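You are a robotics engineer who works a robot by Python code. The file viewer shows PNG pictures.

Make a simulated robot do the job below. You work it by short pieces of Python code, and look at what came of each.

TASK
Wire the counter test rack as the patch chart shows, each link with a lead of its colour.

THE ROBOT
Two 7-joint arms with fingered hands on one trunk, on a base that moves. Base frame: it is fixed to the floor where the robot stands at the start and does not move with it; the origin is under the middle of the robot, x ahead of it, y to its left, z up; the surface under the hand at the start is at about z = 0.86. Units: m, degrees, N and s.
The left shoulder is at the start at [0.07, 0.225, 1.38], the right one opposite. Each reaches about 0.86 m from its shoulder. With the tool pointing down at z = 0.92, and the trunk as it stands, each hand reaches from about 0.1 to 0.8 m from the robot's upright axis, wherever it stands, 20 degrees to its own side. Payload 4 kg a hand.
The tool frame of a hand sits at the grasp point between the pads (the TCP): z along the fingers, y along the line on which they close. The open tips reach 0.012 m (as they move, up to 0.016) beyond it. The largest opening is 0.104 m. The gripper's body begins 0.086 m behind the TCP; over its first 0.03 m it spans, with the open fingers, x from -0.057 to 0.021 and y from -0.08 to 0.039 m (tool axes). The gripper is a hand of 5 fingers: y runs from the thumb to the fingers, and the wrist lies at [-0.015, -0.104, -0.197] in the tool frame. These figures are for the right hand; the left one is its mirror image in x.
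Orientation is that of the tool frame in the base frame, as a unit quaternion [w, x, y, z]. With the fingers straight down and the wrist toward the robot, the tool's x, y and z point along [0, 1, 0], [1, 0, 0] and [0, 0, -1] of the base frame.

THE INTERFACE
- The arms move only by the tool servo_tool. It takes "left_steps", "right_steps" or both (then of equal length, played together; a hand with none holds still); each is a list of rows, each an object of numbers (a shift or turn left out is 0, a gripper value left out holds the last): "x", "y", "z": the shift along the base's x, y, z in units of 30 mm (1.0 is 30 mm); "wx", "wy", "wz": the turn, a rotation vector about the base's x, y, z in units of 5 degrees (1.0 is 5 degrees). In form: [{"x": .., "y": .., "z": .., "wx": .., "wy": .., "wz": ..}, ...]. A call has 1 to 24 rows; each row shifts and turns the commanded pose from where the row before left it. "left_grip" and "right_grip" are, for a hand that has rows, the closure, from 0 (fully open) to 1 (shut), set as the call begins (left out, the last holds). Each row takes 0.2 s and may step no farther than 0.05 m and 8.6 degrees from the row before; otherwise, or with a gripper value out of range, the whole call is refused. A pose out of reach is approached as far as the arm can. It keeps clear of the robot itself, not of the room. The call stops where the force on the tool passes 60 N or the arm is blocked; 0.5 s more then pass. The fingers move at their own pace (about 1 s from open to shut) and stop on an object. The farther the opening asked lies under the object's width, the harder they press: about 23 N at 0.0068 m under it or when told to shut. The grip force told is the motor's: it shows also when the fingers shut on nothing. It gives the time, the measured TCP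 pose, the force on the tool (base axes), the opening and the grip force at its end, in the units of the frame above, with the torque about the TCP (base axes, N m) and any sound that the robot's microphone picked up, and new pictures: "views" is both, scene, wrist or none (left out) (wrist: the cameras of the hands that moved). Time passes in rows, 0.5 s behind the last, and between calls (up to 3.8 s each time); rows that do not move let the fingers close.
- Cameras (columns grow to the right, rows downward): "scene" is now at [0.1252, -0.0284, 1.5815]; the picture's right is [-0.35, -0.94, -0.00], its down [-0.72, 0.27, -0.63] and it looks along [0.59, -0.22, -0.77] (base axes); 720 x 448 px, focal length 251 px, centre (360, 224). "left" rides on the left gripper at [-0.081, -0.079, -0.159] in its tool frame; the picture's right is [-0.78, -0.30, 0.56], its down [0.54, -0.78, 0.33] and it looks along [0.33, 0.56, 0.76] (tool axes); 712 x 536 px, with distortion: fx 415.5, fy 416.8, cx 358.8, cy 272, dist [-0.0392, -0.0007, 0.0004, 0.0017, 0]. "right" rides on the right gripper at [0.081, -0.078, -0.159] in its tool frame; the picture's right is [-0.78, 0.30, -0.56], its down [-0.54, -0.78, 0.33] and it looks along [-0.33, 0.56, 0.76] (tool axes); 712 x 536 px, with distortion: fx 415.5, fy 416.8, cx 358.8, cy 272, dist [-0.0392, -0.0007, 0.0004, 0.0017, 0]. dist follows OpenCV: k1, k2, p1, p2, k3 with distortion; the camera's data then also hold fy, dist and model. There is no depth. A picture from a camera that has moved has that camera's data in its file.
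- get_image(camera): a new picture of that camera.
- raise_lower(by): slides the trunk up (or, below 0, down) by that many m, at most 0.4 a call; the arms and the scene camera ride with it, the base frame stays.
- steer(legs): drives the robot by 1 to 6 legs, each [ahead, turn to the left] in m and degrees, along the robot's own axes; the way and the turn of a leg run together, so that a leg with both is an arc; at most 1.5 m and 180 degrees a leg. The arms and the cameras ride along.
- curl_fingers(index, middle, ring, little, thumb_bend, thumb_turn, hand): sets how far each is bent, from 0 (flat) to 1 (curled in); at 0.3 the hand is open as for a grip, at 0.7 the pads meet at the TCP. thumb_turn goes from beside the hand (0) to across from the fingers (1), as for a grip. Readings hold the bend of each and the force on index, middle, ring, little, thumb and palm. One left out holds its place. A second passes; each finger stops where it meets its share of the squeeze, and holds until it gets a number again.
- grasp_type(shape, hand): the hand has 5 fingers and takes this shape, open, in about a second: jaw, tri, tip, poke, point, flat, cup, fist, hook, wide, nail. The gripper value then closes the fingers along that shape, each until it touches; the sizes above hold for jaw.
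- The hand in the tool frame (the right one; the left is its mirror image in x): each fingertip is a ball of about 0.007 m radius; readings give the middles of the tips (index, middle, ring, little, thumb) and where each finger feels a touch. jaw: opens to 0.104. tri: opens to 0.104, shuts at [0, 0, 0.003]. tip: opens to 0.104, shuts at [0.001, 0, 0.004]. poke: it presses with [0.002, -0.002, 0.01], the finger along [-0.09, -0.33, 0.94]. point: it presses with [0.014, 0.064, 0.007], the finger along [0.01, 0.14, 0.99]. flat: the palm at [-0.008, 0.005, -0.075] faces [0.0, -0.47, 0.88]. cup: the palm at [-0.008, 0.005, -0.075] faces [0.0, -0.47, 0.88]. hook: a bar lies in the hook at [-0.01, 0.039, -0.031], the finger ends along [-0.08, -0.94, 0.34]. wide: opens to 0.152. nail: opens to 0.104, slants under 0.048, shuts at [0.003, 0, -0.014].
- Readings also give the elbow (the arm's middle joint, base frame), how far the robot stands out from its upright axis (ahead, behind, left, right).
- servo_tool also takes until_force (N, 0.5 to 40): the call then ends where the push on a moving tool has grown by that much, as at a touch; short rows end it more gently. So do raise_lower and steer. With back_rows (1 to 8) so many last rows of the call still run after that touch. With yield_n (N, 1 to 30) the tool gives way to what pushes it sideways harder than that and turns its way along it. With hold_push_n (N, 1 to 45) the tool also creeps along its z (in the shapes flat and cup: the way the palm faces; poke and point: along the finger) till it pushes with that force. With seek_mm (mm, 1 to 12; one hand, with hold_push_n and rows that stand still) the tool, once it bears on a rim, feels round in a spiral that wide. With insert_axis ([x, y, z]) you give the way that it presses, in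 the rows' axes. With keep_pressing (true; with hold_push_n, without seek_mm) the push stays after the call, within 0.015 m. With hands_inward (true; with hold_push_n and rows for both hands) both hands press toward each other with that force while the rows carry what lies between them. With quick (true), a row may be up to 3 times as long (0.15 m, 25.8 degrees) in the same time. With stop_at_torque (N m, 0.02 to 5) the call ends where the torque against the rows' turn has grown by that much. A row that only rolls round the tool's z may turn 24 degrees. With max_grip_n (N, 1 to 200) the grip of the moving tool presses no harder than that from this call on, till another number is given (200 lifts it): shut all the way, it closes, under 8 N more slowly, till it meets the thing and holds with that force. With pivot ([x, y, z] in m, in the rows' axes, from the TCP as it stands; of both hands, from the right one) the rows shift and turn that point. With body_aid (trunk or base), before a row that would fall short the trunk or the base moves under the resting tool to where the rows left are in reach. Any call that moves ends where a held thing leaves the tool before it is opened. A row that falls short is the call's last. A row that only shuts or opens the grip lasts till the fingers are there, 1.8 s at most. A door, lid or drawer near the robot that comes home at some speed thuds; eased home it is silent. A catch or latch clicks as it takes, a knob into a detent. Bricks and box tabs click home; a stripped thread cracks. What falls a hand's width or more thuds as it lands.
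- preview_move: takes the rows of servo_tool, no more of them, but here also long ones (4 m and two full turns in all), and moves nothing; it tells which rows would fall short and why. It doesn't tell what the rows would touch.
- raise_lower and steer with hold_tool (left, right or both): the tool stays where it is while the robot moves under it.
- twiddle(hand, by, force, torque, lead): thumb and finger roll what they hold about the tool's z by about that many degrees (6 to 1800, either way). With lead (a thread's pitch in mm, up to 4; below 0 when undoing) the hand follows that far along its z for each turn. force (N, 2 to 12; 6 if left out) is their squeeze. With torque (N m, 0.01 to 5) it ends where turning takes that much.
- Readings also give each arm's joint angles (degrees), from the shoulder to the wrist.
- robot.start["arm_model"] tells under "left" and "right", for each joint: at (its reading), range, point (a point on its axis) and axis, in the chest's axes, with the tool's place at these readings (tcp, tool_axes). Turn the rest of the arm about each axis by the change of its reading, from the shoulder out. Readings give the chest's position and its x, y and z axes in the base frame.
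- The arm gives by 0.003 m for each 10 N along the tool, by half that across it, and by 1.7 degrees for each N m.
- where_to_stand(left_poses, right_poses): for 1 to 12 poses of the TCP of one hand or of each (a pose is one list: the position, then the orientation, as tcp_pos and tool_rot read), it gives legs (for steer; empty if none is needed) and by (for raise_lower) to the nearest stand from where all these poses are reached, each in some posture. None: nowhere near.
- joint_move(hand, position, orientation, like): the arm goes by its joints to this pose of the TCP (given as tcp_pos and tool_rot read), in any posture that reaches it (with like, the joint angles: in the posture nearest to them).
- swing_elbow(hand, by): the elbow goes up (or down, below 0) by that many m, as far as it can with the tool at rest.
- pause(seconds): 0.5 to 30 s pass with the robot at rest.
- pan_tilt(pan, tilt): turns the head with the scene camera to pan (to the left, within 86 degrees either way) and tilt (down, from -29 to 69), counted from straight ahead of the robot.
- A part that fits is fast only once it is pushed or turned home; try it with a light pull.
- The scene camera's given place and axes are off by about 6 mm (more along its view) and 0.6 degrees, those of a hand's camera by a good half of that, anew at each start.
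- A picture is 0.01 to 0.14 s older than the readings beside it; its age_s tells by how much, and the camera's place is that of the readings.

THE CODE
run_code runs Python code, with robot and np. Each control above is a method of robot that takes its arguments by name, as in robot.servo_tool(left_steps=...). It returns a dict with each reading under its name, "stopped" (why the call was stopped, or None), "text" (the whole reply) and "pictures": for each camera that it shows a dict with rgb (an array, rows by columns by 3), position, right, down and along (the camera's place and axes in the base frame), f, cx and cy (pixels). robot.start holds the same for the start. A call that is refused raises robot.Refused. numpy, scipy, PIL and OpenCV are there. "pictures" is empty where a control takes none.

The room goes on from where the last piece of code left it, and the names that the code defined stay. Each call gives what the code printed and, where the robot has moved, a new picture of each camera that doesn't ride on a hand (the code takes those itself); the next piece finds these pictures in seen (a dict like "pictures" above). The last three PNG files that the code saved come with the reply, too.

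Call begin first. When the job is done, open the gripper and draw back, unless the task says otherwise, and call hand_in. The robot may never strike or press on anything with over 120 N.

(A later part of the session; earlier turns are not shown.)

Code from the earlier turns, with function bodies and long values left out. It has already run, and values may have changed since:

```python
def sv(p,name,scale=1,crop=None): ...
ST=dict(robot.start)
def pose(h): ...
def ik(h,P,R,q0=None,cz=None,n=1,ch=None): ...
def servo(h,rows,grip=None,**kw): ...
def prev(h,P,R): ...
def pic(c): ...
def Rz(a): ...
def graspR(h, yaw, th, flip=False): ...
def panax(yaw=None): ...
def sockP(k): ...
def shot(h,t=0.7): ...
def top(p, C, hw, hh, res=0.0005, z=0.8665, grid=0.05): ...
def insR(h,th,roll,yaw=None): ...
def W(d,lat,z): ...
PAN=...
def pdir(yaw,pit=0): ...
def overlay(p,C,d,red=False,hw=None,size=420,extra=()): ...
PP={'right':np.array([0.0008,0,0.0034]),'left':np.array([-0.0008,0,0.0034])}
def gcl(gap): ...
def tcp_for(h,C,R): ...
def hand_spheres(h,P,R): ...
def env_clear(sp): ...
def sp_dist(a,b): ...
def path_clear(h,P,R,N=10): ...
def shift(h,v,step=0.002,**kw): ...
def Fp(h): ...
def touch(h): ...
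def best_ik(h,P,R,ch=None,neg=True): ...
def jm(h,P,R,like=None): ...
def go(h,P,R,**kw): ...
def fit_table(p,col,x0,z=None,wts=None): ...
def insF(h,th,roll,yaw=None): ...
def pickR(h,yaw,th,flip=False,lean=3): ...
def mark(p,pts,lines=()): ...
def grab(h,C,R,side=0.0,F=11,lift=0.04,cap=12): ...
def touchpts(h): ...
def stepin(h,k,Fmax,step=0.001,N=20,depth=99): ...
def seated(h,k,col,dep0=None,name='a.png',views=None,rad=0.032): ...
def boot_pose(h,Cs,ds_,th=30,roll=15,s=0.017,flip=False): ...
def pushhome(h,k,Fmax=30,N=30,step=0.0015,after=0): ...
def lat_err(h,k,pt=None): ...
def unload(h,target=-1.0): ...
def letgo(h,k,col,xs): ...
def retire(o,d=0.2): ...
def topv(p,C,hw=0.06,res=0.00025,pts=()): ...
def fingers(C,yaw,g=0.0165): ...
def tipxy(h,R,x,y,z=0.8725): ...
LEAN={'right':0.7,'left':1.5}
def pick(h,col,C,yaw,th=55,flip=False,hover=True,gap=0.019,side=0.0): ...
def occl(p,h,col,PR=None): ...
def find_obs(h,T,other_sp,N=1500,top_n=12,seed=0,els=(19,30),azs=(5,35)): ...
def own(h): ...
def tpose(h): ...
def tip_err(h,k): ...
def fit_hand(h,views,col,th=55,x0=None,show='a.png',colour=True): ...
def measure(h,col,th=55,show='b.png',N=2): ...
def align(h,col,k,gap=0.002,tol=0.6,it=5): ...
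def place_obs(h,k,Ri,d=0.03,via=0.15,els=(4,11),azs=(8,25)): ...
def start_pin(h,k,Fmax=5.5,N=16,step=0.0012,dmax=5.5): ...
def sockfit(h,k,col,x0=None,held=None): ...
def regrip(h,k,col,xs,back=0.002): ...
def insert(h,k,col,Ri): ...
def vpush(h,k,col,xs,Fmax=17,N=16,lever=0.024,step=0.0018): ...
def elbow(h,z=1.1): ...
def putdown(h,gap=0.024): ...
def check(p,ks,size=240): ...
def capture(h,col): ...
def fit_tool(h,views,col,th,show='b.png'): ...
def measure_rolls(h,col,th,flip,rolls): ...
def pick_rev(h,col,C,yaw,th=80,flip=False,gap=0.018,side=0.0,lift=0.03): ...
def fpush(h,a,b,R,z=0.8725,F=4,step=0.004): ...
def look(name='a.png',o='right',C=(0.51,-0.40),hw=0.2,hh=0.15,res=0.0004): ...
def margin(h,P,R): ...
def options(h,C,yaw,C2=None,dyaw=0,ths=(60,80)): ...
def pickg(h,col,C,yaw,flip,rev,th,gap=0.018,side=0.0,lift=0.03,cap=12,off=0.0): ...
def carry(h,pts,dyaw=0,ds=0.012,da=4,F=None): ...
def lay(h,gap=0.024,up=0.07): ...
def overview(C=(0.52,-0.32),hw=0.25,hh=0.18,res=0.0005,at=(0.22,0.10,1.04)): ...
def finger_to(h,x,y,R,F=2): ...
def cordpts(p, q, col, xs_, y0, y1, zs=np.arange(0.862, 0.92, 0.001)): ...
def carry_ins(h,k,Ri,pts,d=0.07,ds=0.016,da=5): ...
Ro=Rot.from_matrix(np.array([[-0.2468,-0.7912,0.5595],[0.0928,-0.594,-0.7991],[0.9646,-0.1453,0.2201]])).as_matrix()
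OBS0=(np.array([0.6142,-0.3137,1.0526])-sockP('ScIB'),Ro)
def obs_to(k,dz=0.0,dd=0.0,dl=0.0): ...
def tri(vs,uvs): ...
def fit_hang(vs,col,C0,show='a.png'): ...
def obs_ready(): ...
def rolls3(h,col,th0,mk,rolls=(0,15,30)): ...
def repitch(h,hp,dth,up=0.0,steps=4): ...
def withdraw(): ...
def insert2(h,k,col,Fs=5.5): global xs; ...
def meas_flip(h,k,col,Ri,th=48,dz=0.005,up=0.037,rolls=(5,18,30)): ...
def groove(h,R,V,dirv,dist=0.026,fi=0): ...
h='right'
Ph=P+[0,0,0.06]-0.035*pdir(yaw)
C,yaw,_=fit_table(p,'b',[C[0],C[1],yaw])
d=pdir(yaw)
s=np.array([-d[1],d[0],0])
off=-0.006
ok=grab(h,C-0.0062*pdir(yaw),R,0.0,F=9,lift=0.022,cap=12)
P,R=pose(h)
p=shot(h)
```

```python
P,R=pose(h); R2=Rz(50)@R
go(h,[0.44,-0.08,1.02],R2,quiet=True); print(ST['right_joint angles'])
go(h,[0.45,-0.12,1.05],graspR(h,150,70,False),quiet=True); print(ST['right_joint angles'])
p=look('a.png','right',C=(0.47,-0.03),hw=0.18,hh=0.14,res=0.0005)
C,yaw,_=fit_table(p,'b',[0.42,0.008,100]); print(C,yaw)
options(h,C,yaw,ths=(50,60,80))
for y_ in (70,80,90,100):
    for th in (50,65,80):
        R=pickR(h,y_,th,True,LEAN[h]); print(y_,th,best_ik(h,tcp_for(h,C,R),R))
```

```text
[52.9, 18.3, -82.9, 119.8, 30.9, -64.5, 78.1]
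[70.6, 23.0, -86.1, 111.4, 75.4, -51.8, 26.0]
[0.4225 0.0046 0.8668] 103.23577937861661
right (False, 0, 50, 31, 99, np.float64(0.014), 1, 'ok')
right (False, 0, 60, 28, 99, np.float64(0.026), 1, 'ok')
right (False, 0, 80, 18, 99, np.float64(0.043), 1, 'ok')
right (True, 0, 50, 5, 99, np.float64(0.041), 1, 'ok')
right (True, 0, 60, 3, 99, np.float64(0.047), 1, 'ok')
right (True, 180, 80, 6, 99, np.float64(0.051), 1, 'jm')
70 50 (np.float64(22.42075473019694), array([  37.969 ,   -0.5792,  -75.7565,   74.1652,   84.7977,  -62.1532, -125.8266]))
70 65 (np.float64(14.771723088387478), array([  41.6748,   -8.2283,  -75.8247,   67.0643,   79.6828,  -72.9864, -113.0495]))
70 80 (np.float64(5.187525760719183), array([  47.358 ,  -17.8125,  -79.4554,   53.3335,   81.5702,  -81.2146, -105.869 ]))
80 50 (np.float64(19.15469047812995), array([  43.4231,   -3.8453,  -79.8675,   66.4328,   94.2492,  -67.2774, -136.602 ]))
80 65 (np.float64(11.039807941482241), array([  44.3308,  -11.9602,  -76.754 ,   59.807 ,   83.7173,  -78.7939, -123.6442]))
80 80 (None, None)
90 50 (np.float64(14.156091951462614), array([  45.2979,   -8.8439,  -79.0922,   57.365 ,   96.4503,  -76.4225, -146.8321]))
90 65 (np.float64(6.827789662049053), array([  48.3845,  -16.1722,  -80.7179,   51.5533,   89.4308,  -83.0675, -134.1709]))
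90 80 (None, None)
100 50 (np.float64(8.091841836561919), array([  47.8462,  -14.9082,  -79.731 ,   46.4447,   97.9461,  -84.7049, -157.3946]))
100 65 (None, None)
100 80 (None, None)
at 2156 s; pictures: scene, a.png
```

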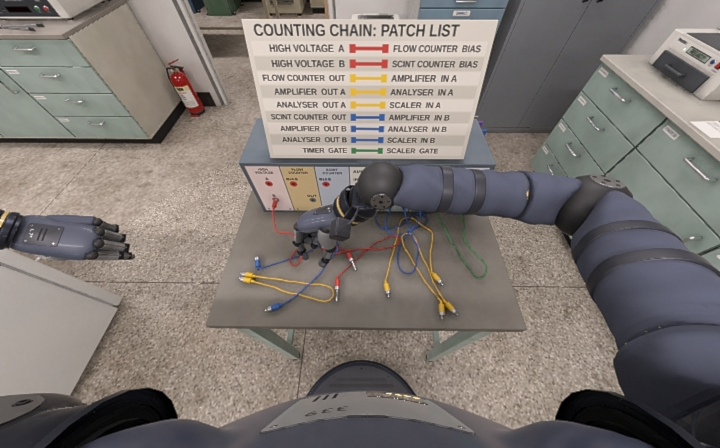

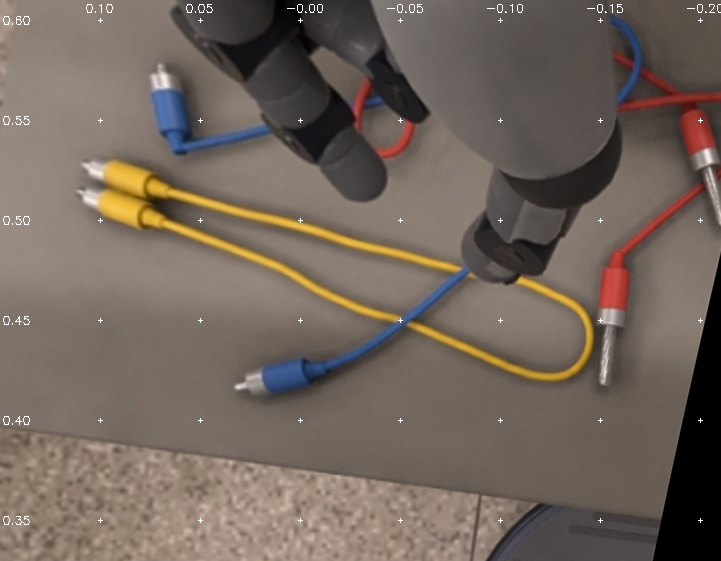

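```python
Ps2=np.array([0.53,0.20,1.13])
print(best_ik('left',Ps2,Ro,neg=False))
go('left',Ps2,pose('left')[1],quiet=True); jm('left',Ps2,Ro,like=[9,80,-40,106,3,68,-47])
go(h,[0.47,-0.15,1.04],graspR(h,-20,72,True),quiet=True); print(ST['right_joint angles'])
R=pickR(h,95,48,True,LEAN[h]); P=tcp_for(h,C,R)
go(h,[0.44,-0.08,0.98],pickR(h,50,52,True,LEAN[h]),quiet=True); print(ST['right_joint angles'])
print(path_clear(h,P+[0,0,0.06],R),prev(h,P,R).split('\n')[0])
```

```text
(np.float64(13.713703442942034), array([ 13.4998,  83.7351, -45.0204,  72.2361,   2.818 , 101.2863, -45.8634]))
left jm None [0.5302 0.1994 1.1288] [-7.2, 79.0, -16.4, 72.4, -3.8, 101.6, -39.6]
[76.6, 20.4, -96.4, 124.1, 39.8, -63.2, 29.8]
[100.3, 1.8, -135.9, 106.7, 55.0, 8.1, -24.1]
(np.float64(0.05), np.float64(0.212)) every row is in reach
at 2166 s; pictures: scene
```

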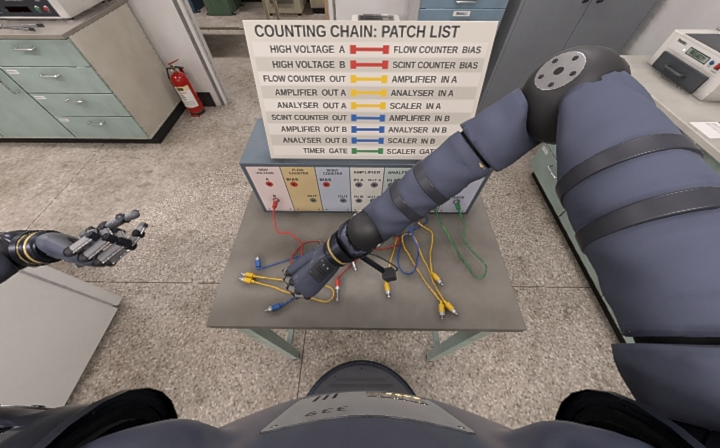

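```python
R5=pickR(h,50,52,True,LEAN[h]); Pq=np.array([0.44,-0.08,1.03]); go(h,Pq,R5,quiet=True)
print(best_ik(h,Pq,R5)); jm(h,Pq,R5,like=[45,25,-75,100,80,-50,-100])
print(prev(h,P,R).split('\n')[0])
```

```text
(np.float64(33.07992670685128), array([ 44.6748,  15.6749, -66.5235, 110.9201,  74.5741, -65.2503, -83.0144]))
right jm None [ 0.4402 -0.0802  1.0298] [47.9, 16.7, -69.8, 111.1, 76.1, -62.0, -81.6]
every row is in reach
at 2170 s; pictures: scene
```

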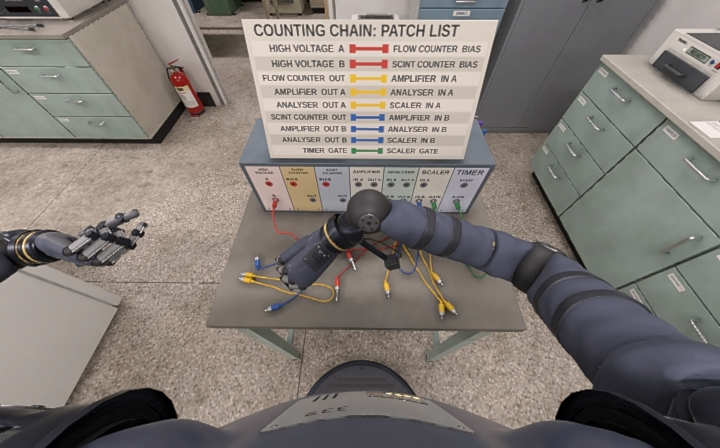

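```python
def pickg(h,col,C,yaw,flip,rev,th,gap=0.018,side=0.0,lift=0.03,cap=12,off=0.0,dy=0.0):
    R=pickR(h,yaw+rev+dy,th,flip,LEAN[h]); P=tcp_for(h,C,R); Ph=P+[0,0,0.06]-(0 if flip else 0.035)*pdir(yaw+rev)
    pc=path_clear(h,Ph,R); print('clear',pc)
    if min(pc)<0.012: raise RuntimeError('too close')
    go(h,Ph,R,grip=gcl(gap),max_grip_n=200,quiet=True); p=shot(h)
    C,yaw,_=fit_table(p,col,[C[0],C[1],yaw]); print('plug',C,yaw); im=overlay(p,C,pdir(yaw),red=col=='r',size=360)
    R=pickR(h,yaw+rev+dy,th,flip,LEAN[h]); t=prev(h,tcp_for(h,C,R)-[0,0,0.003],R)
    if 'every row' not in t: raise RuntimeError(t.split('\n')[0])
    ok=grab(h,C+off*pdir(yaw),R,side,lift=lift,cap=cap); p=shot(h,0.5); P_,R_=pose(h)
    sv(np.hstack([im,overlay(p,P_+R_@PP[h],pdir(yaw),red=col=='r',size=360)]),'c.png')
    if not ok or touchpts(h) is None: raise RuntimeError('not picked')
    return yaw
k='AmIB'; col='b'; Ri=insF(h,48,0)
pickg(h,col,C,yaw,True,0,48,gap=0.018,lift=0.035,dy=-5)
print(ST['right_joint angles'])
carry_ins(h,k,Ri,[[0.43,-0.08,0.92],[0.48,-0.18,0.935]],d=0.085)
vs=meas_flip(h,k,col,Ri)
```

```text
clear (np.float64(0.05), np.float64(0.211))
plug [0.4208 0.0068 0.8668] 102.71743536088493
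STOP: stopped in row 7 (right hand): the force on the tool changed by as much as was asked; the commanded pose now lies on the row's line, as far along as the tool got
down: off [-0.2  0.2  0.5] [0.24, -0.72, 1.73]  [[0.0025, 0.018, 0.0128], -, -, -, -]
press [1.5, -1.87, 10.7] [0.4213 0.0059 0.8717]  [[0.0028, 0.0157, 0.0117], -, -, -, -]
closed 0.011 5.0  [[0.0021, 0.0124, 0.0092], -, -, -, [0.0009, -0.0071, 0.0031]]
right P [0.4198 0.0074 0.9011] gap 0.0077 grip 5.8 F [0.19, 0.23, 0.14] T [0.01, -0.01, 0.0] ff [5.0, 0.0, 0.0, 0.0, 4.8, 0.1] tips [0.0012, 0.0111, 0.0035] [0.0001, -0.0126, 0.0029] ['right_touch: [[0.0009, 0.0058, 0.0051], -, -, -, [0.002, -0.0066, 0.0039]]']
[51.7, -10.8, -84.2, 56.2, 105.2, -79.7, -151.7]
carried [ 0.613 -0.229  0.938] [-0.8, -0.6, 0.1]  [[0.0015, 0.0073, 0.0054], -, -, -, [0.0017, -0.0073, 0.0041]] [32.5, 24.8, -59.1, 101.6, 27.8, -44.8, -40.8]
Traceback (most recent call last):
  File "code243", line 18, in <module>
    vs=meas_flip(h,k,col,Ri)
  File "code207", line 2, in meas_flip
    obs_ready(); obs_to(k,dz=dz); shift(h,[0,0,up],0.012)
                 ~~~~~~^^^^^^^^^
  File "code177", line 3, in obs_to
    P=sockP(k)+OBS0[0]+[0,0,dz]-dd*n+dl*u; Pv=P-0.12*u-0.04*n+[0,0,0.04]
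                                ~~^~
TypeError: can't multiply sequence by non-int of type 'float'
at 2196 s; pictures: scene, c.png
```

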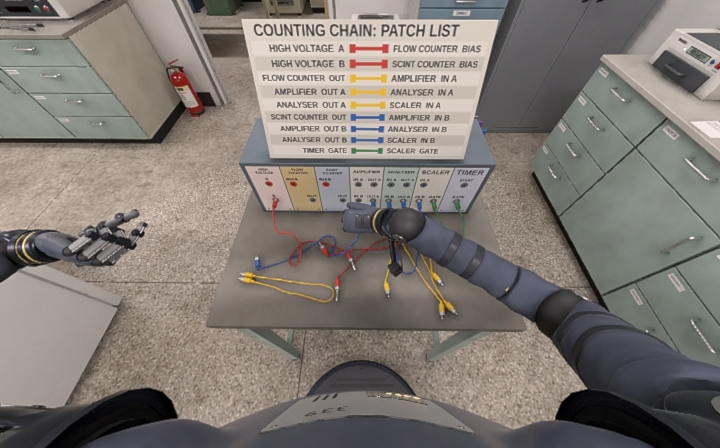

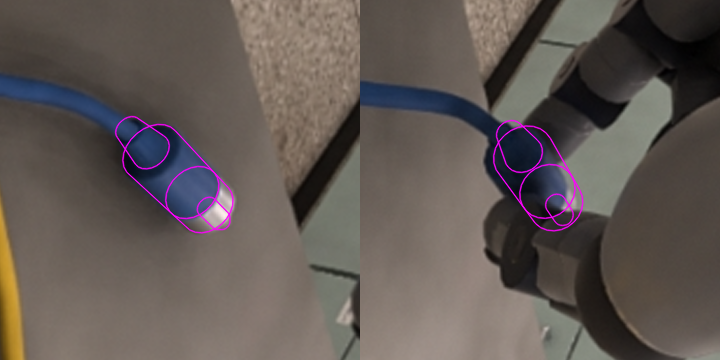

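```python
n,u,w=panax()
vs=meas_flip(h,k,col,Ri)
```

```text
obs clear (np.float64(0.094), np.float64(0.176))
held: C [ 3.2 -0.4  4.3] e 2.2 theta -50.2 side -0.8 tip [-18.3  -0.8  22.2]
 [[0.001, 0.0062, 0.0051], -, -, -, [0.0002, -0.0064, 0.0041]]
at 2208 s; pictures: scene, b.png
```

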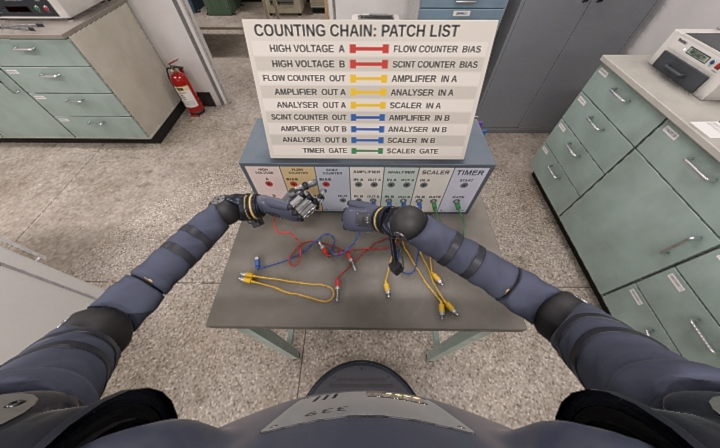

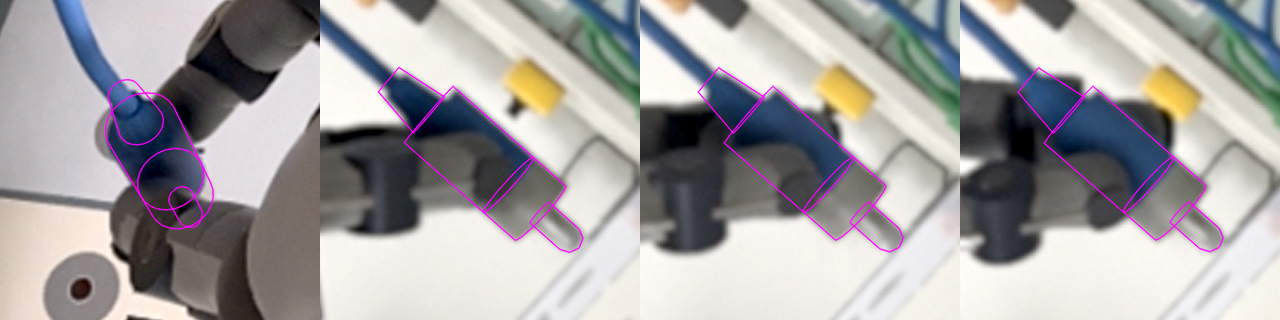

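```python
insert(h,k,col,Ri)
```

```text
aligned after 3 [-2.6 -0.4  0.1] [ 0.  -0.2]
start: -0.4:0.1 0.6:0.5 1.3:1.3 2.2:1.7 2.5:2.2 3.9:3.7 5.0:5.1 5.4:6.2 [ 0.1 -0.1]  [[0.002, 0.0047, 0.0048], -, -, -, [0.0015, -0.0077, 0.0039]]
free: gap 6.3 right -0.9 up 5.7
regripped [-0.7  1.   0.4] 22.9  [[0.0022, 0.0068, 0.0028], -, -, -, [-0.0008, -0.0073, 0.002]]
push: 7.1(-1.1,5.9)0.7N 7.2(1.4,1.2)2.5N 6.1(3.7,1.5)3.9N 5.9(2.6,0.3)5.1N 5.9(2.1,0.4)5.3N 5.7(2.1,-0.9)6.2N 5.9(0.9,-0.2)7.9N 5.9(0.9,-0.3)9.8N 5.8(1.4,-0.6)11.4N heard: snap -0.2(-3.3,1.0)9.3N -0.2(-2.7,0.6)10.5N 5.3(-0.2,-1.9)12.6N 4.8(0.5,-1.3)15.6N
AmIB final gap 0.7 right -0.1 up -0.1
at 2256 s; pictures: scene, a.png, c.png, b.png
```

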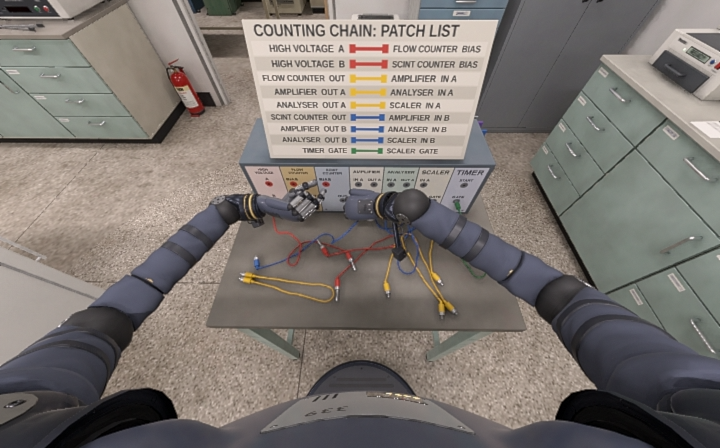

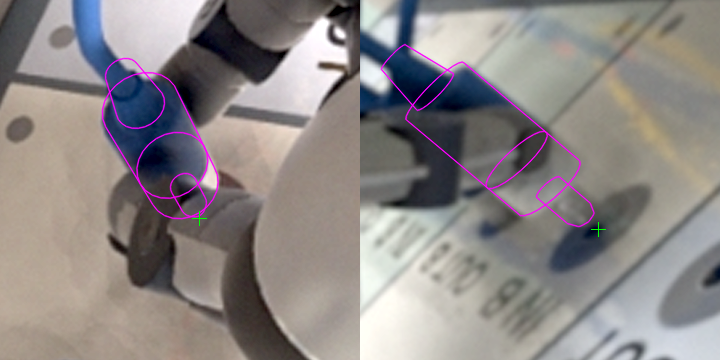

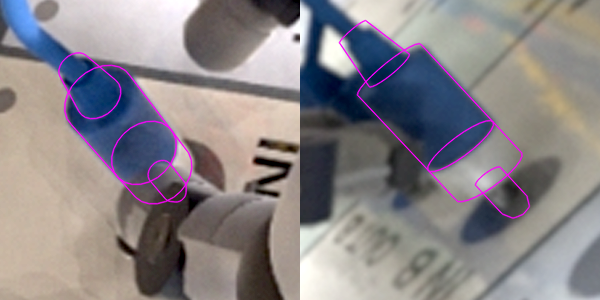

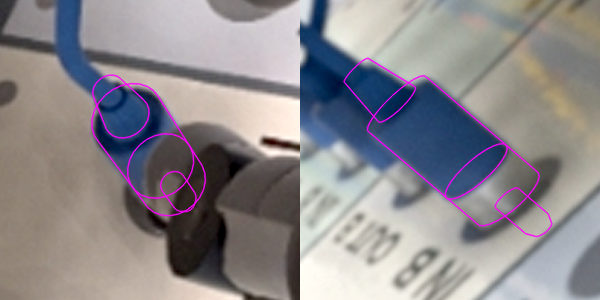

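```python
withdraw(); go('left',Ps2,Ro,quiet=True)
p=overview(C=(0.56,-0.10),hw=0.24,hh=0.17,res=0.0005,at=(0.22,-0.14,1.04)); sv(p['rgb'],'b.png'); print(ST['right_joint angles'],ST['left_joint angles'])
```

```text
right at [ 0.4908 -0.1655  1.0415] err 4.6mm 0.4deg F [0.1, 0.2, 0.4] q [35.7, 12.8, -55.3, 122.3, 31.0, -87.3, -9.8]
[35.8, 12.8, -55.3, 122.3, 31.1, -87.3, -9.9] [-5.7, 78.7, -17.8, 71.5, -4.0, 101.9, -39.8]
at 2262 s; pictures: scene, a.png, b.png
```

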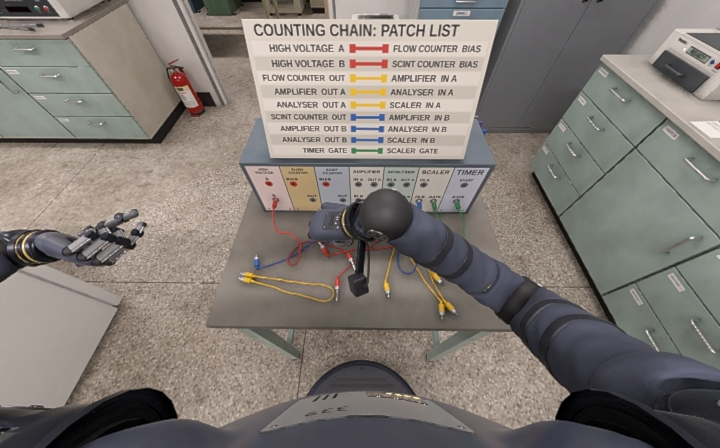

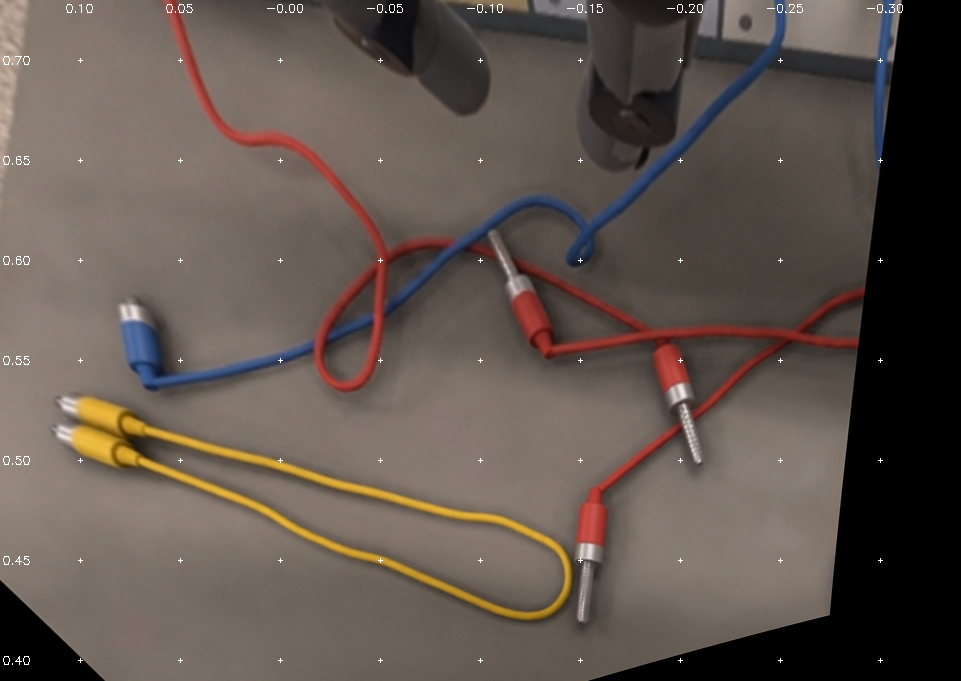

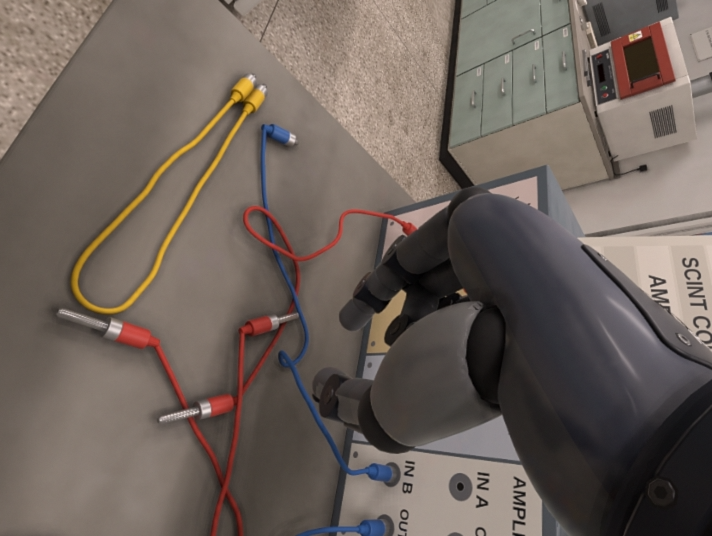

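```python
C,yaw,_=fit_table(p,'b',[0.556,0.07,10]); print(C,yaw)
options(h,C,yaw,ths=(48,60))
k='SO'; Po=sockP(k)+OBS0[0]+[0,0,0.005]
e,q=ik('left',Po,OBS0[1],q0=[9,80,-40,106,3,68,-47])[0]; print(e,q)
sp=hand_spheres('left',Po,OBS0[1])
for c,r in sp: print('d %.3f lat %.3f z %.3f r %.3f'%(-(c-PAN['O'])@n,(c-PAN['O'])@u,c[2],r))
```

```text
[0.553  0.0668 0.8668] 13.128137162619145
right (True, 0, 48, 11, 99, np.float64(0.039), 1, 'ok')
right (True, 0, 60, 7, 99, np.float64(0.047), 1, 'ok')
7.143971823029401e-05 [ 35.3433  48.8409 -54.4192  75.7137 -16.9145  67.0114 -35.1734]
d 0.077 lat -0.246 z 1.056 r 0.022
d 0.121 lat -0.261 z 1.059 r 0.035
d 0.128 lat -0.311 z 1.060 r 0.050
d 0.129 lat -0.371 z 1.053 r 0.045
d 0.135 lat -0.456 z 1.044 r 0.055
d 0.103 lat -0.416 z 0.951 r 0.035
at 2262 s; pictures: scene
```

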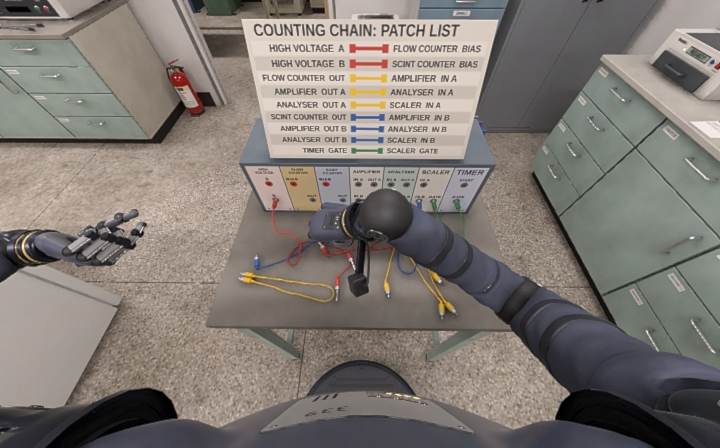

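```python
k='SO'; col='b'; Ri=insF(h,48,0)
pickg(h,col,C,yaw,True,0,49,gap=0.018,lift=0.026)
print(ST['right_joint angles'])
carry(h,[[0.50,0.035,0.892],[0.465,-0.04,0.892],[0.465,-0.11,0.90]],dyaw=0,ds=0.014)
ps=pic('scene')
carry_ins(h,k,Ri,[[0.52,-0.165,0.93]],d=0.085)
vs=meas_flip(h,k,col,Ri)
```

```text
clear (np.float64(0.05), np.float64(0.127))
right at [0.5479 0.0693 0.9272] err 5.2mm 0.4deg F [-0.1, 0.9, 0.2] q [48.2, -11.0, -86.4, 72.6, 29.2, -38.1, -32.8]
plug [0.5522 0.0661 0.8668] 11.636320149837008
STOP: stopped in row 7 (right hand): the force on the tool changed by as much as was asked; the commanded pose now lies on the row's line, as far along as the tool got
down: off [-1.9  1.3  1.3] [-0.32, -0.39, 2.01]  [[0.0027, 0.0179, 0.0125], -, -, -, -]
press [0.59, -0.86, 12.88] [0.5495 0.0674 0.8698]  [[0.0025, 0.0153, 0.0118], -, -, -, [0.0023, -0.018, 0.0125]]
closed 0.0144 4.5  [[0.0027, 0.0122, 0.0101], -, -, -, [0.0004, -0.0069, 0.0027]]
right P [0.5482 0.0666 0.8905] gap 0.011 grip 5.4 F [0.41, -0.03, -0.28] T [-0.03, -0.03, 0.0] ff [4.2, 0.1, 0.0, 0.0, 4.2, 0.0] tips [0.0013, 0.0112, 0.0042] [-0.0012, -0.0133, 0.0029] ['right_touch: [[0.002, 0.0056, 0.0052], -, -, -, [0.0007, -0.0085, 0.0039]]']
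[44.3, -11.6, -86.9, 67.3, 25.6, -33.2, -32.5]
carried [ 0.464 -0.11   0.903] [0.2, 0.3, -0.4]  [[0.0024, 0.0058, 0.0049], -, -, -, [0.0008, -0.0081, 0.0034]]
carried [ 0.617 -0.182  0.936] [0.9, 0.2, 0.1]  [[0.0019, 0.0057, 0.0037], -, -, -, [0.0009, -0.0086, 0.0041]] [44.2, 21.5, -74.7, 97.2, 22.0, -42.6, -23.1]
obs clear (np.float64(0.096), np.float64(0.177))
held: C [ 1.7 -0.8  5.1] e 1.9 theta -47.8 side -4.0 tip [-19.   -2.8  23.8]
 [[0.002, 0.0055, 0.0039], -, -, -, [0.0012, -0.0079, 0.0036]]
at 2302 s; pictures: scene, c.png, b.png
```

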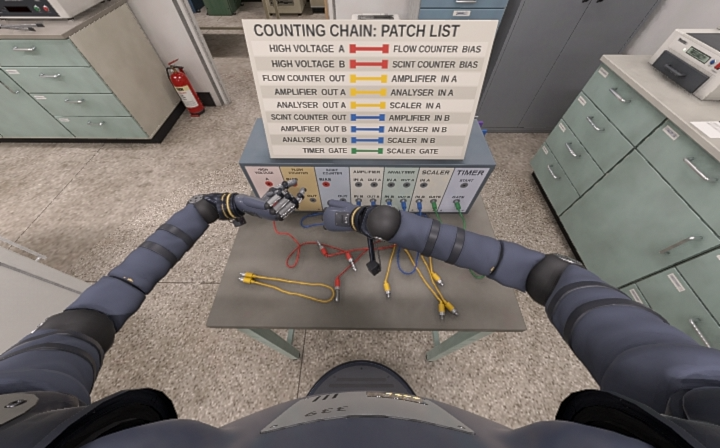

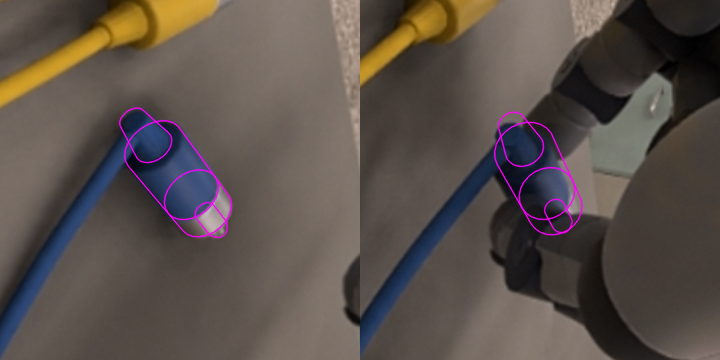

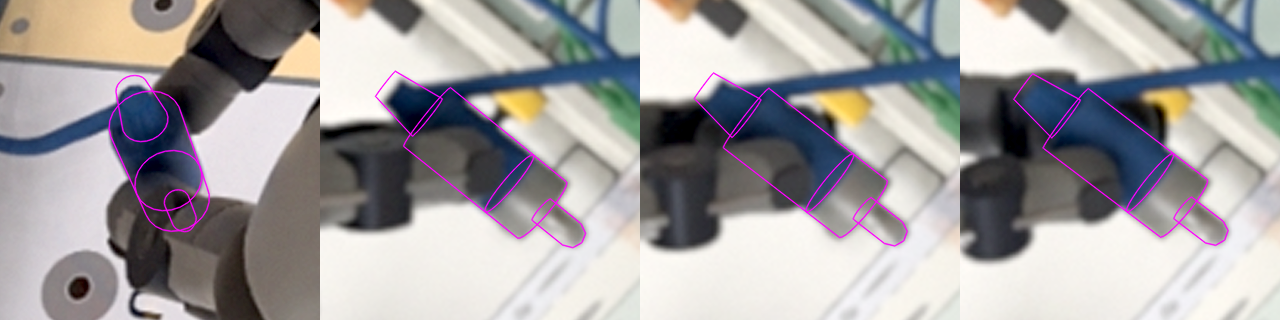

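```python
insert(h,k,col,Ri)
```

```text
aligned after 1 [-3.  -0.5  0.2] [0.1 0.2]
start: -0.6:-0.0 0.8:0.2 1.9:1.8 3.8:2.4 3.3:3.8 3.8:4.0 4.2:4.9 4.6:6.1 [-0.3 -0.5]  [[0.0036, 0.0062, 0.004], -, -, -, [0.0023, -0.007, 0.0038]]
free: gap 6.7 right -1.1 up 6.0
regripped [0.7 1.  0.5] 22.9  [[0.0011, 0.0066, 0.0026], -, -, -, [0.0002, -0.0075, 0.0032]]
push: 5.8(-3.6,5.5)-0.7N 7.2(2.8,1.7)0.3N 6.6(-1.0,0.3)2.5N 6.6(-0.5,0.8)4.4N 5.6(1.3,0.3)5.6N 5.8(1.2,0.2)8.0N 8.4(-0.3,-2.0)9.6N 5.8(1.8,0.9)11.4N heard: snap 0.7(-0.5,0.5)8.9N 0.7(1.8,-0.2)10.9N 0.7(2.1,-0.4)14.0N
SO final gap 1.4 right -0.7 up -0.6
at 2348 s; pictures: scene, a.png, c.png, b.png
```

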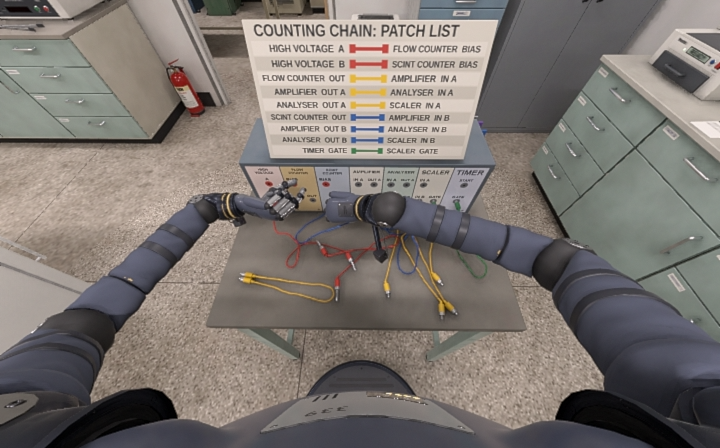

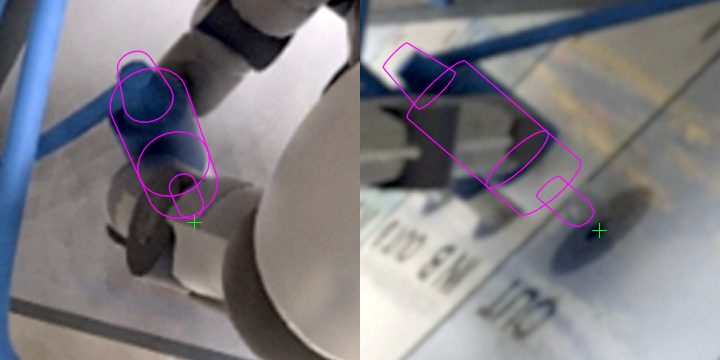

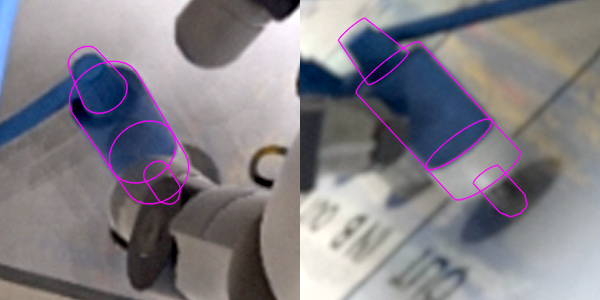

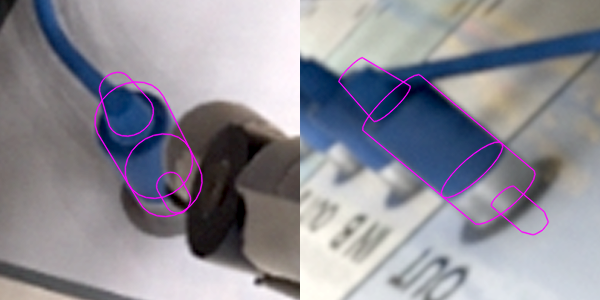

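```python
pl=shot('left'); sv(np.hstack([check(pl,['SO','AmIB'],300)]),'c.png')
withdraw(); go('left',Ps2,Ro,quiet=True)
p=overview(C=(0.56,-0.10),hw=0.24,hh=0.17,res=0.0005,at=(0.21,-0.14,1.04)); sv(p['rgb'],'b.png'); print(ST['right_joint angles'],ST['left_joint angles'])
```

```text
[49.6, 20.2, -68.1, 120.8, 38.2, -76.9, 1.6] [-5.0, 79.0, -19.1, 72.2, -3.6, 101.1, -40.2]
at 2356 s; pictures: scene, c.png, a.png, b.png
```

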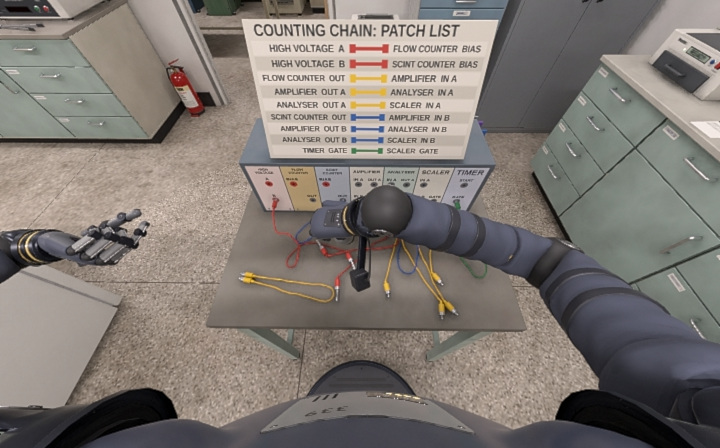

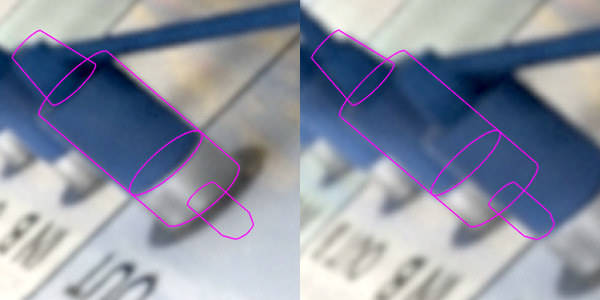

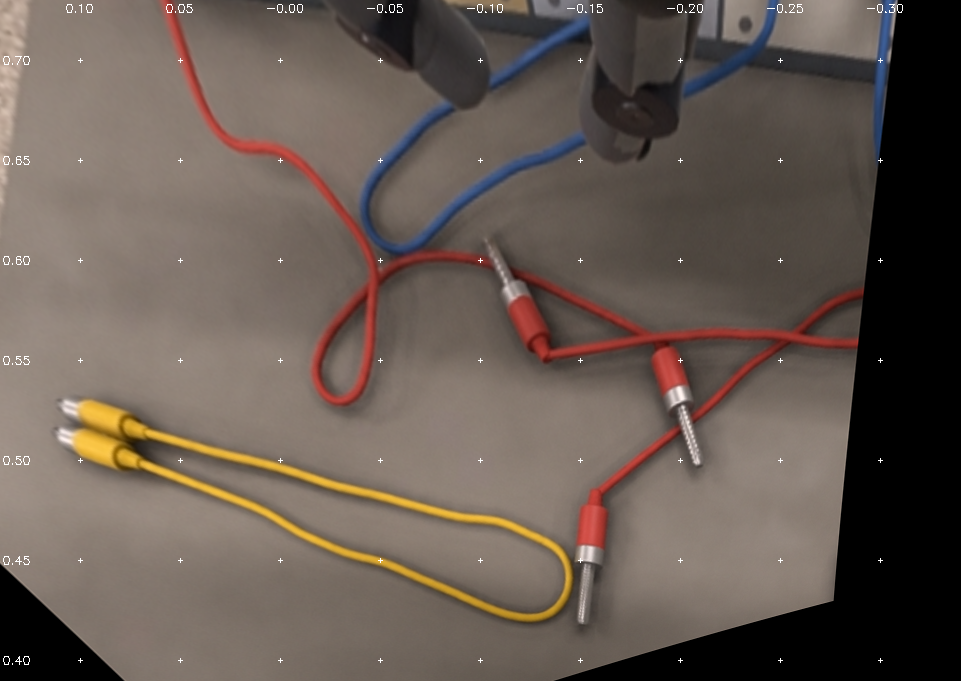

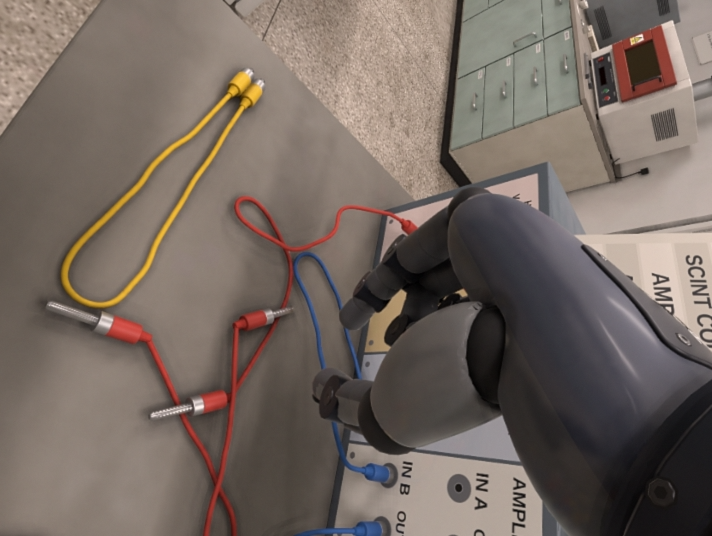

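```python
for kk in ['FO','SB','FB','HVA','AmIA','AmOA','ScIA']:
    T=sockP(kk)-0.018*n
    out=[]
    for hh,R in (('right',insF('right',48,0)),('right',insF('right',48,30)),('left',insR('left',55,0)),('left',insF('left',48,0))):
        m,q=best_ik(hh,T,R); out.append((hh,None if m is None else (round(m),round(q[3])),round(float(env_clear(hand_spheres(hh,T,R)[1:])),3)))
    print(kk,out)
Ca,ya,_=fit_table(p,'y',[0.521,0.088,70]); Cb,yb,_=fit_table(p,'y',[0.505,0.090,70]); print(Ca,ya,Cb,yb)
options('right',Ca,ya,ths=(48,60)); options('left',Ca,ya,ths=(50,60,80))
```

```text
FO [('right', (26, 68), 0.002), ('right', (24, 65), 0.002), ('left', (17, 82), 0.02), ('left', (55, 89), 0.002)]
SB [('right', (37, 84), 0.002), ('right', (44, 83), 0.002), ('left', (10, 85), 0.02), ('left', (46, 98), 0.002)]
FB [('right', (21, 69), 0.002), ('right', (30, 71), 0.002), ('left', (11, 94), 0.02), ('left', (48, 96), 0.002)]
HVA [('right', (7, 51), 0.002), ('right', (17, 57), 0.002), ('left', (16, 97), 0.02), ('left', (53, 91), 0.002)]
AmIA [('right', (51, 93), 0.002), ('right', (40, 89), 0.002), ('left', (7, 70), 0.02), ('left', (49, 95), 0.002)]
AmOA [('right', (48, 96), 0.002), ('right', (52, 90), 0.002), ('left', (5, 60), 0.02), ('left', (48, 91), 0.002)]
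ScIA [('right', (46, 98), 0.002), ('right', (57, 87), 0.002), ('left', None, 0.02), ('left', (26, 74), 0.002)]
[0.5121 0.0817 0.8668] 92.65234269141955 [0.5112 0.0818 0.8668] 43.36206677387342
right (False, 0, 48, 13, 99, np.float64(0.012), 1, 'ok')
right (False, 0, 60, 8, 99, np.float64(0.026), 1, 'ok')
left (False, 0, 50, 3, 99, np.float64(0.014), 1, 'ok')
left (False, 0, 60, 3, 99, np.float64(0.026), 1, 'ok')
left (False, 0, 80, 9, 99, np.float64(0.043), 1, 'ok')
left (False, 180, 50, 39, 99, np.float64(0.014), 1, 'ok')
left (False, 180, 60, 33, 99, np.float64(0.026), 1, 'ok')
left (False, 180, 80, 25, 99, np.float64(0.043), 1, 'ok')
left (True, 0, 50, 18, 99, np.float64(0.041), 1, 'ok')
left (True, 0, 60, 25, 99, np.float64(0.047), 1, 'ok')
left (True, 0, 80, 22, 99, np.float64(0.051), 1, 'ok')
left (True, 180, 50, 3, 99, np.float64(0.041), 1, 'ok')
left (True, 180, 60, 5, 99, np.float64(0.047), 1, 'ok')
left (True, 180, 80, 18, 99, np.float64(0.051), 1, 'ok')
at 2356 s; pictures: scene
```

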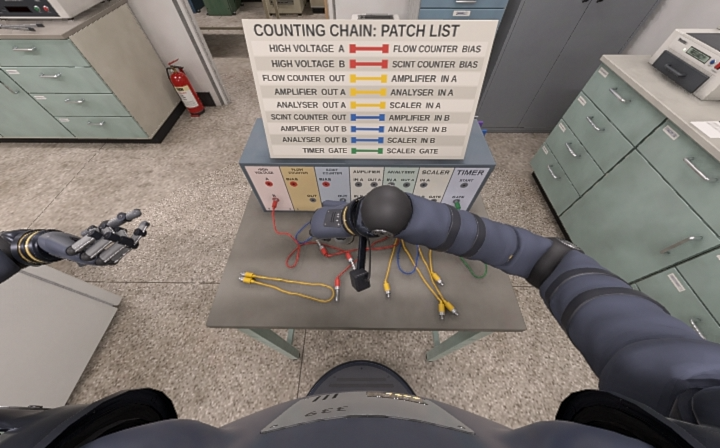

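```python
go('right',W(0.21,0.02,1.05),pose('right')[1],quiet=True); print(ST['right_joint angles'])
h='left'; R=pickR(h,70,58,True,LEAN[h]); Pq=np.array([0.52,0.18,1.10]); print(best_ik(h,Pq,R))
jm(h,Pq,R)
go(h,[0.512,0.085,0.935],R,grip=gcl(0.04),max_grip_n=200,quiet=True); p=shot(h); print(ST['left_joint angles'],ST['left_fingertips'])
sv(topv(p,(0.51,0.075),0.06,0.0002),'a.png'); sv(p['rgb'],'b.png')
```

```text
[44.6, 51.4, -57.6, 134.0, 55.0, -65.0, -10.6]
(None, None)
left jm None [0.52   0.1803 1.0992] [6.1, 103.7, -25.6, 142.9, 32.0, -63.1, 48.8]
[1.6, 55.3, -39.1, 131.3, -4.2, -80.9, 34.0] [[-0.0001, 0.0259, 0.0037], [0.0085, -0.003, -0.0466], [0.0256, -0.0067, -0.0542], [0.0369, -0.0082, -0.0622], [0.0002, -0.0281, 0.0027]]
at 2364 s; pictures: scene, a.png, b.png
```

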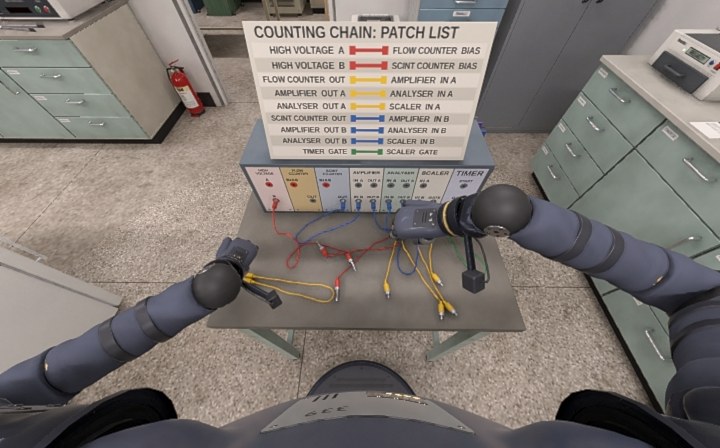

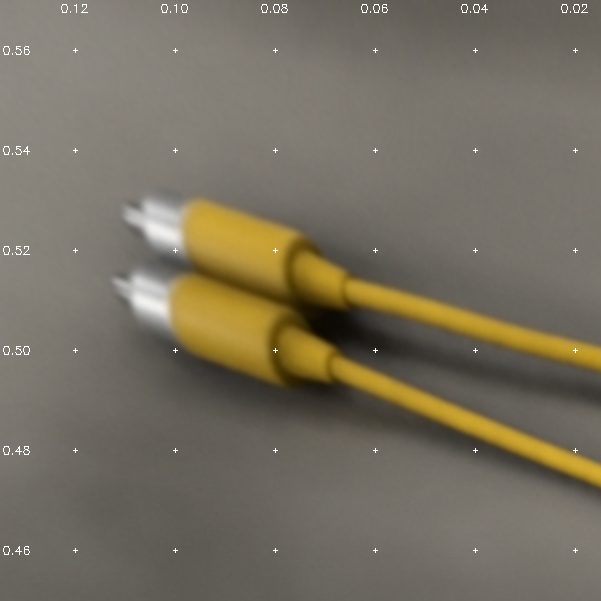

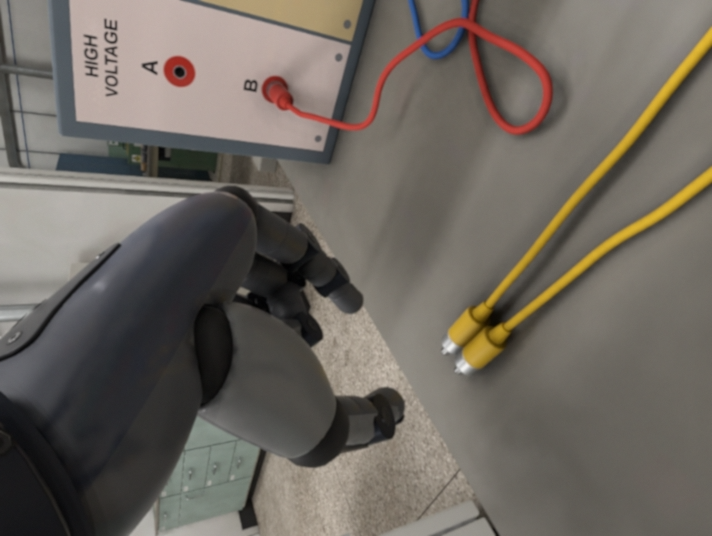

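```python
servo(h,[{}]*3,grip=gcl(0.05)); 
groove(h,R,np.array([0.5128,0.0862]),np.array([-0.94,0.34]),dist=0.034,fi=4)
go(h,[0.512,0.085,0.935],R,quiet=True); p=shot(h); sv(topv(p,(0.50,0.075),0.06,0.0002),'a.png')
```

```text
STOP: stopped in row 10 (left hand): the force on the tool changed by as much as was asked; the commanded pose now lies on the row's line, as far along as the tool got
[0.5134 0.0847 0.8784] [0.18, 0.18, 1.18]  [-, -, -, -, [-0.0034, -0.0322, 0.0083]]
[-0.2, -0.08, -0.1] None
[0.5114 0.0853 0.8719] [0.32, -0.01, 0.25]
at 2382 s; pictures: scene, a.png
```

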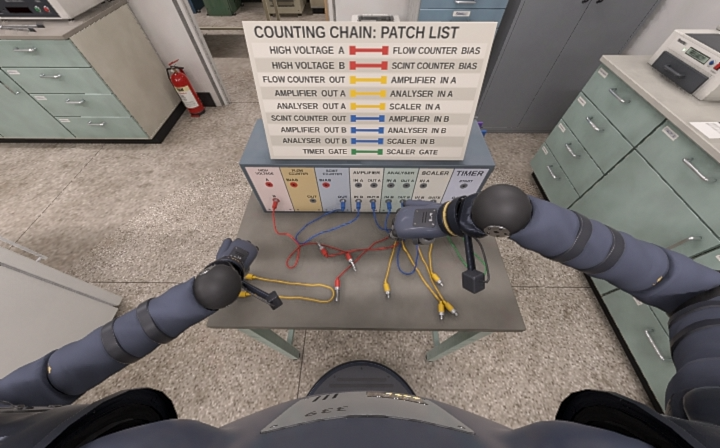

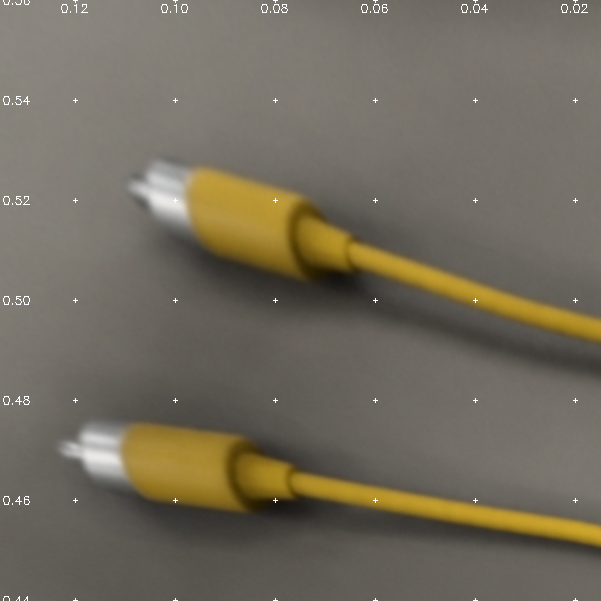

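```python
Mi=np.eye(3)-2*np.outer(u,u); Dx=np.diag([-1.,1,1])
RoR=Mi@Ro@Dx; PsR=W(0.22,0.18,1.13); OBSR=(Mi@OBS0[0],Mi@OBS0[1]@Dx)
k='FO'; Po=sockP(k)+OBSR[0]+[0,0,0.045]
print(ik('right',Po,OBSR[1],q0=[9,80,-40,106,3,68,-47])[0], ik('right',PsR,RoR,q0=[9,80,-40,106,3,68,-47])[0])
print(path_clear('right',PsR,pose('right')[1]), prev('right',PsR,pose('right')[1]).split('\n')[0])
for c,r in hand_spheres('right',Po,OBSR[1]): print('d %.3f lat %.3f z %.3f r %.3f'%(-(c-PAN['O'])@n,(c-PAN['O'])@u,c[2],r))
RiL=insF('left',48,0)
for dd,up in ((0.085,0.045),(0.02,0)):
    for ro in (0,30):
        print(sp_dist(hand_spheres('left',sockP(k)-dd*n+[0,0,up],insF('left',48,ro)),hand_spheres('right',Po,OBSR[1])))
```

```text
(np.float64(6.758017692413829e-05), array([ 44.673 ,  32.8959, -67.4983,  88.2148, -18.964 ,  35.3731, -32.4661])) (np.float64(1.0424795178976176e-05), array([  6.1493,  84.572 , -41.2709, 104.8446,   4.2098,  69.1184, -51.4849]))
(np.float64(0.171), np.float64(0.222)) every row is in reach
d 0.077 lat -0.126 z 1.096 r 0.022
d 0.121 lat -0.111 z 1.099 r 0.035
d 0.128 lat -0.061 z 1.100 r 0.050
d 0.129 lat -0.001 z 1.093 r 0.045
d 0.135 lat 0.084 z 1.084 r 0.055
d 0.103 lat 0.044 z 0.991 r 0.035
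0.05648990359672361
0.08076071217907638
0.07830122667694633
0.11289239661178588
at 2382 s; pictures: scene
```

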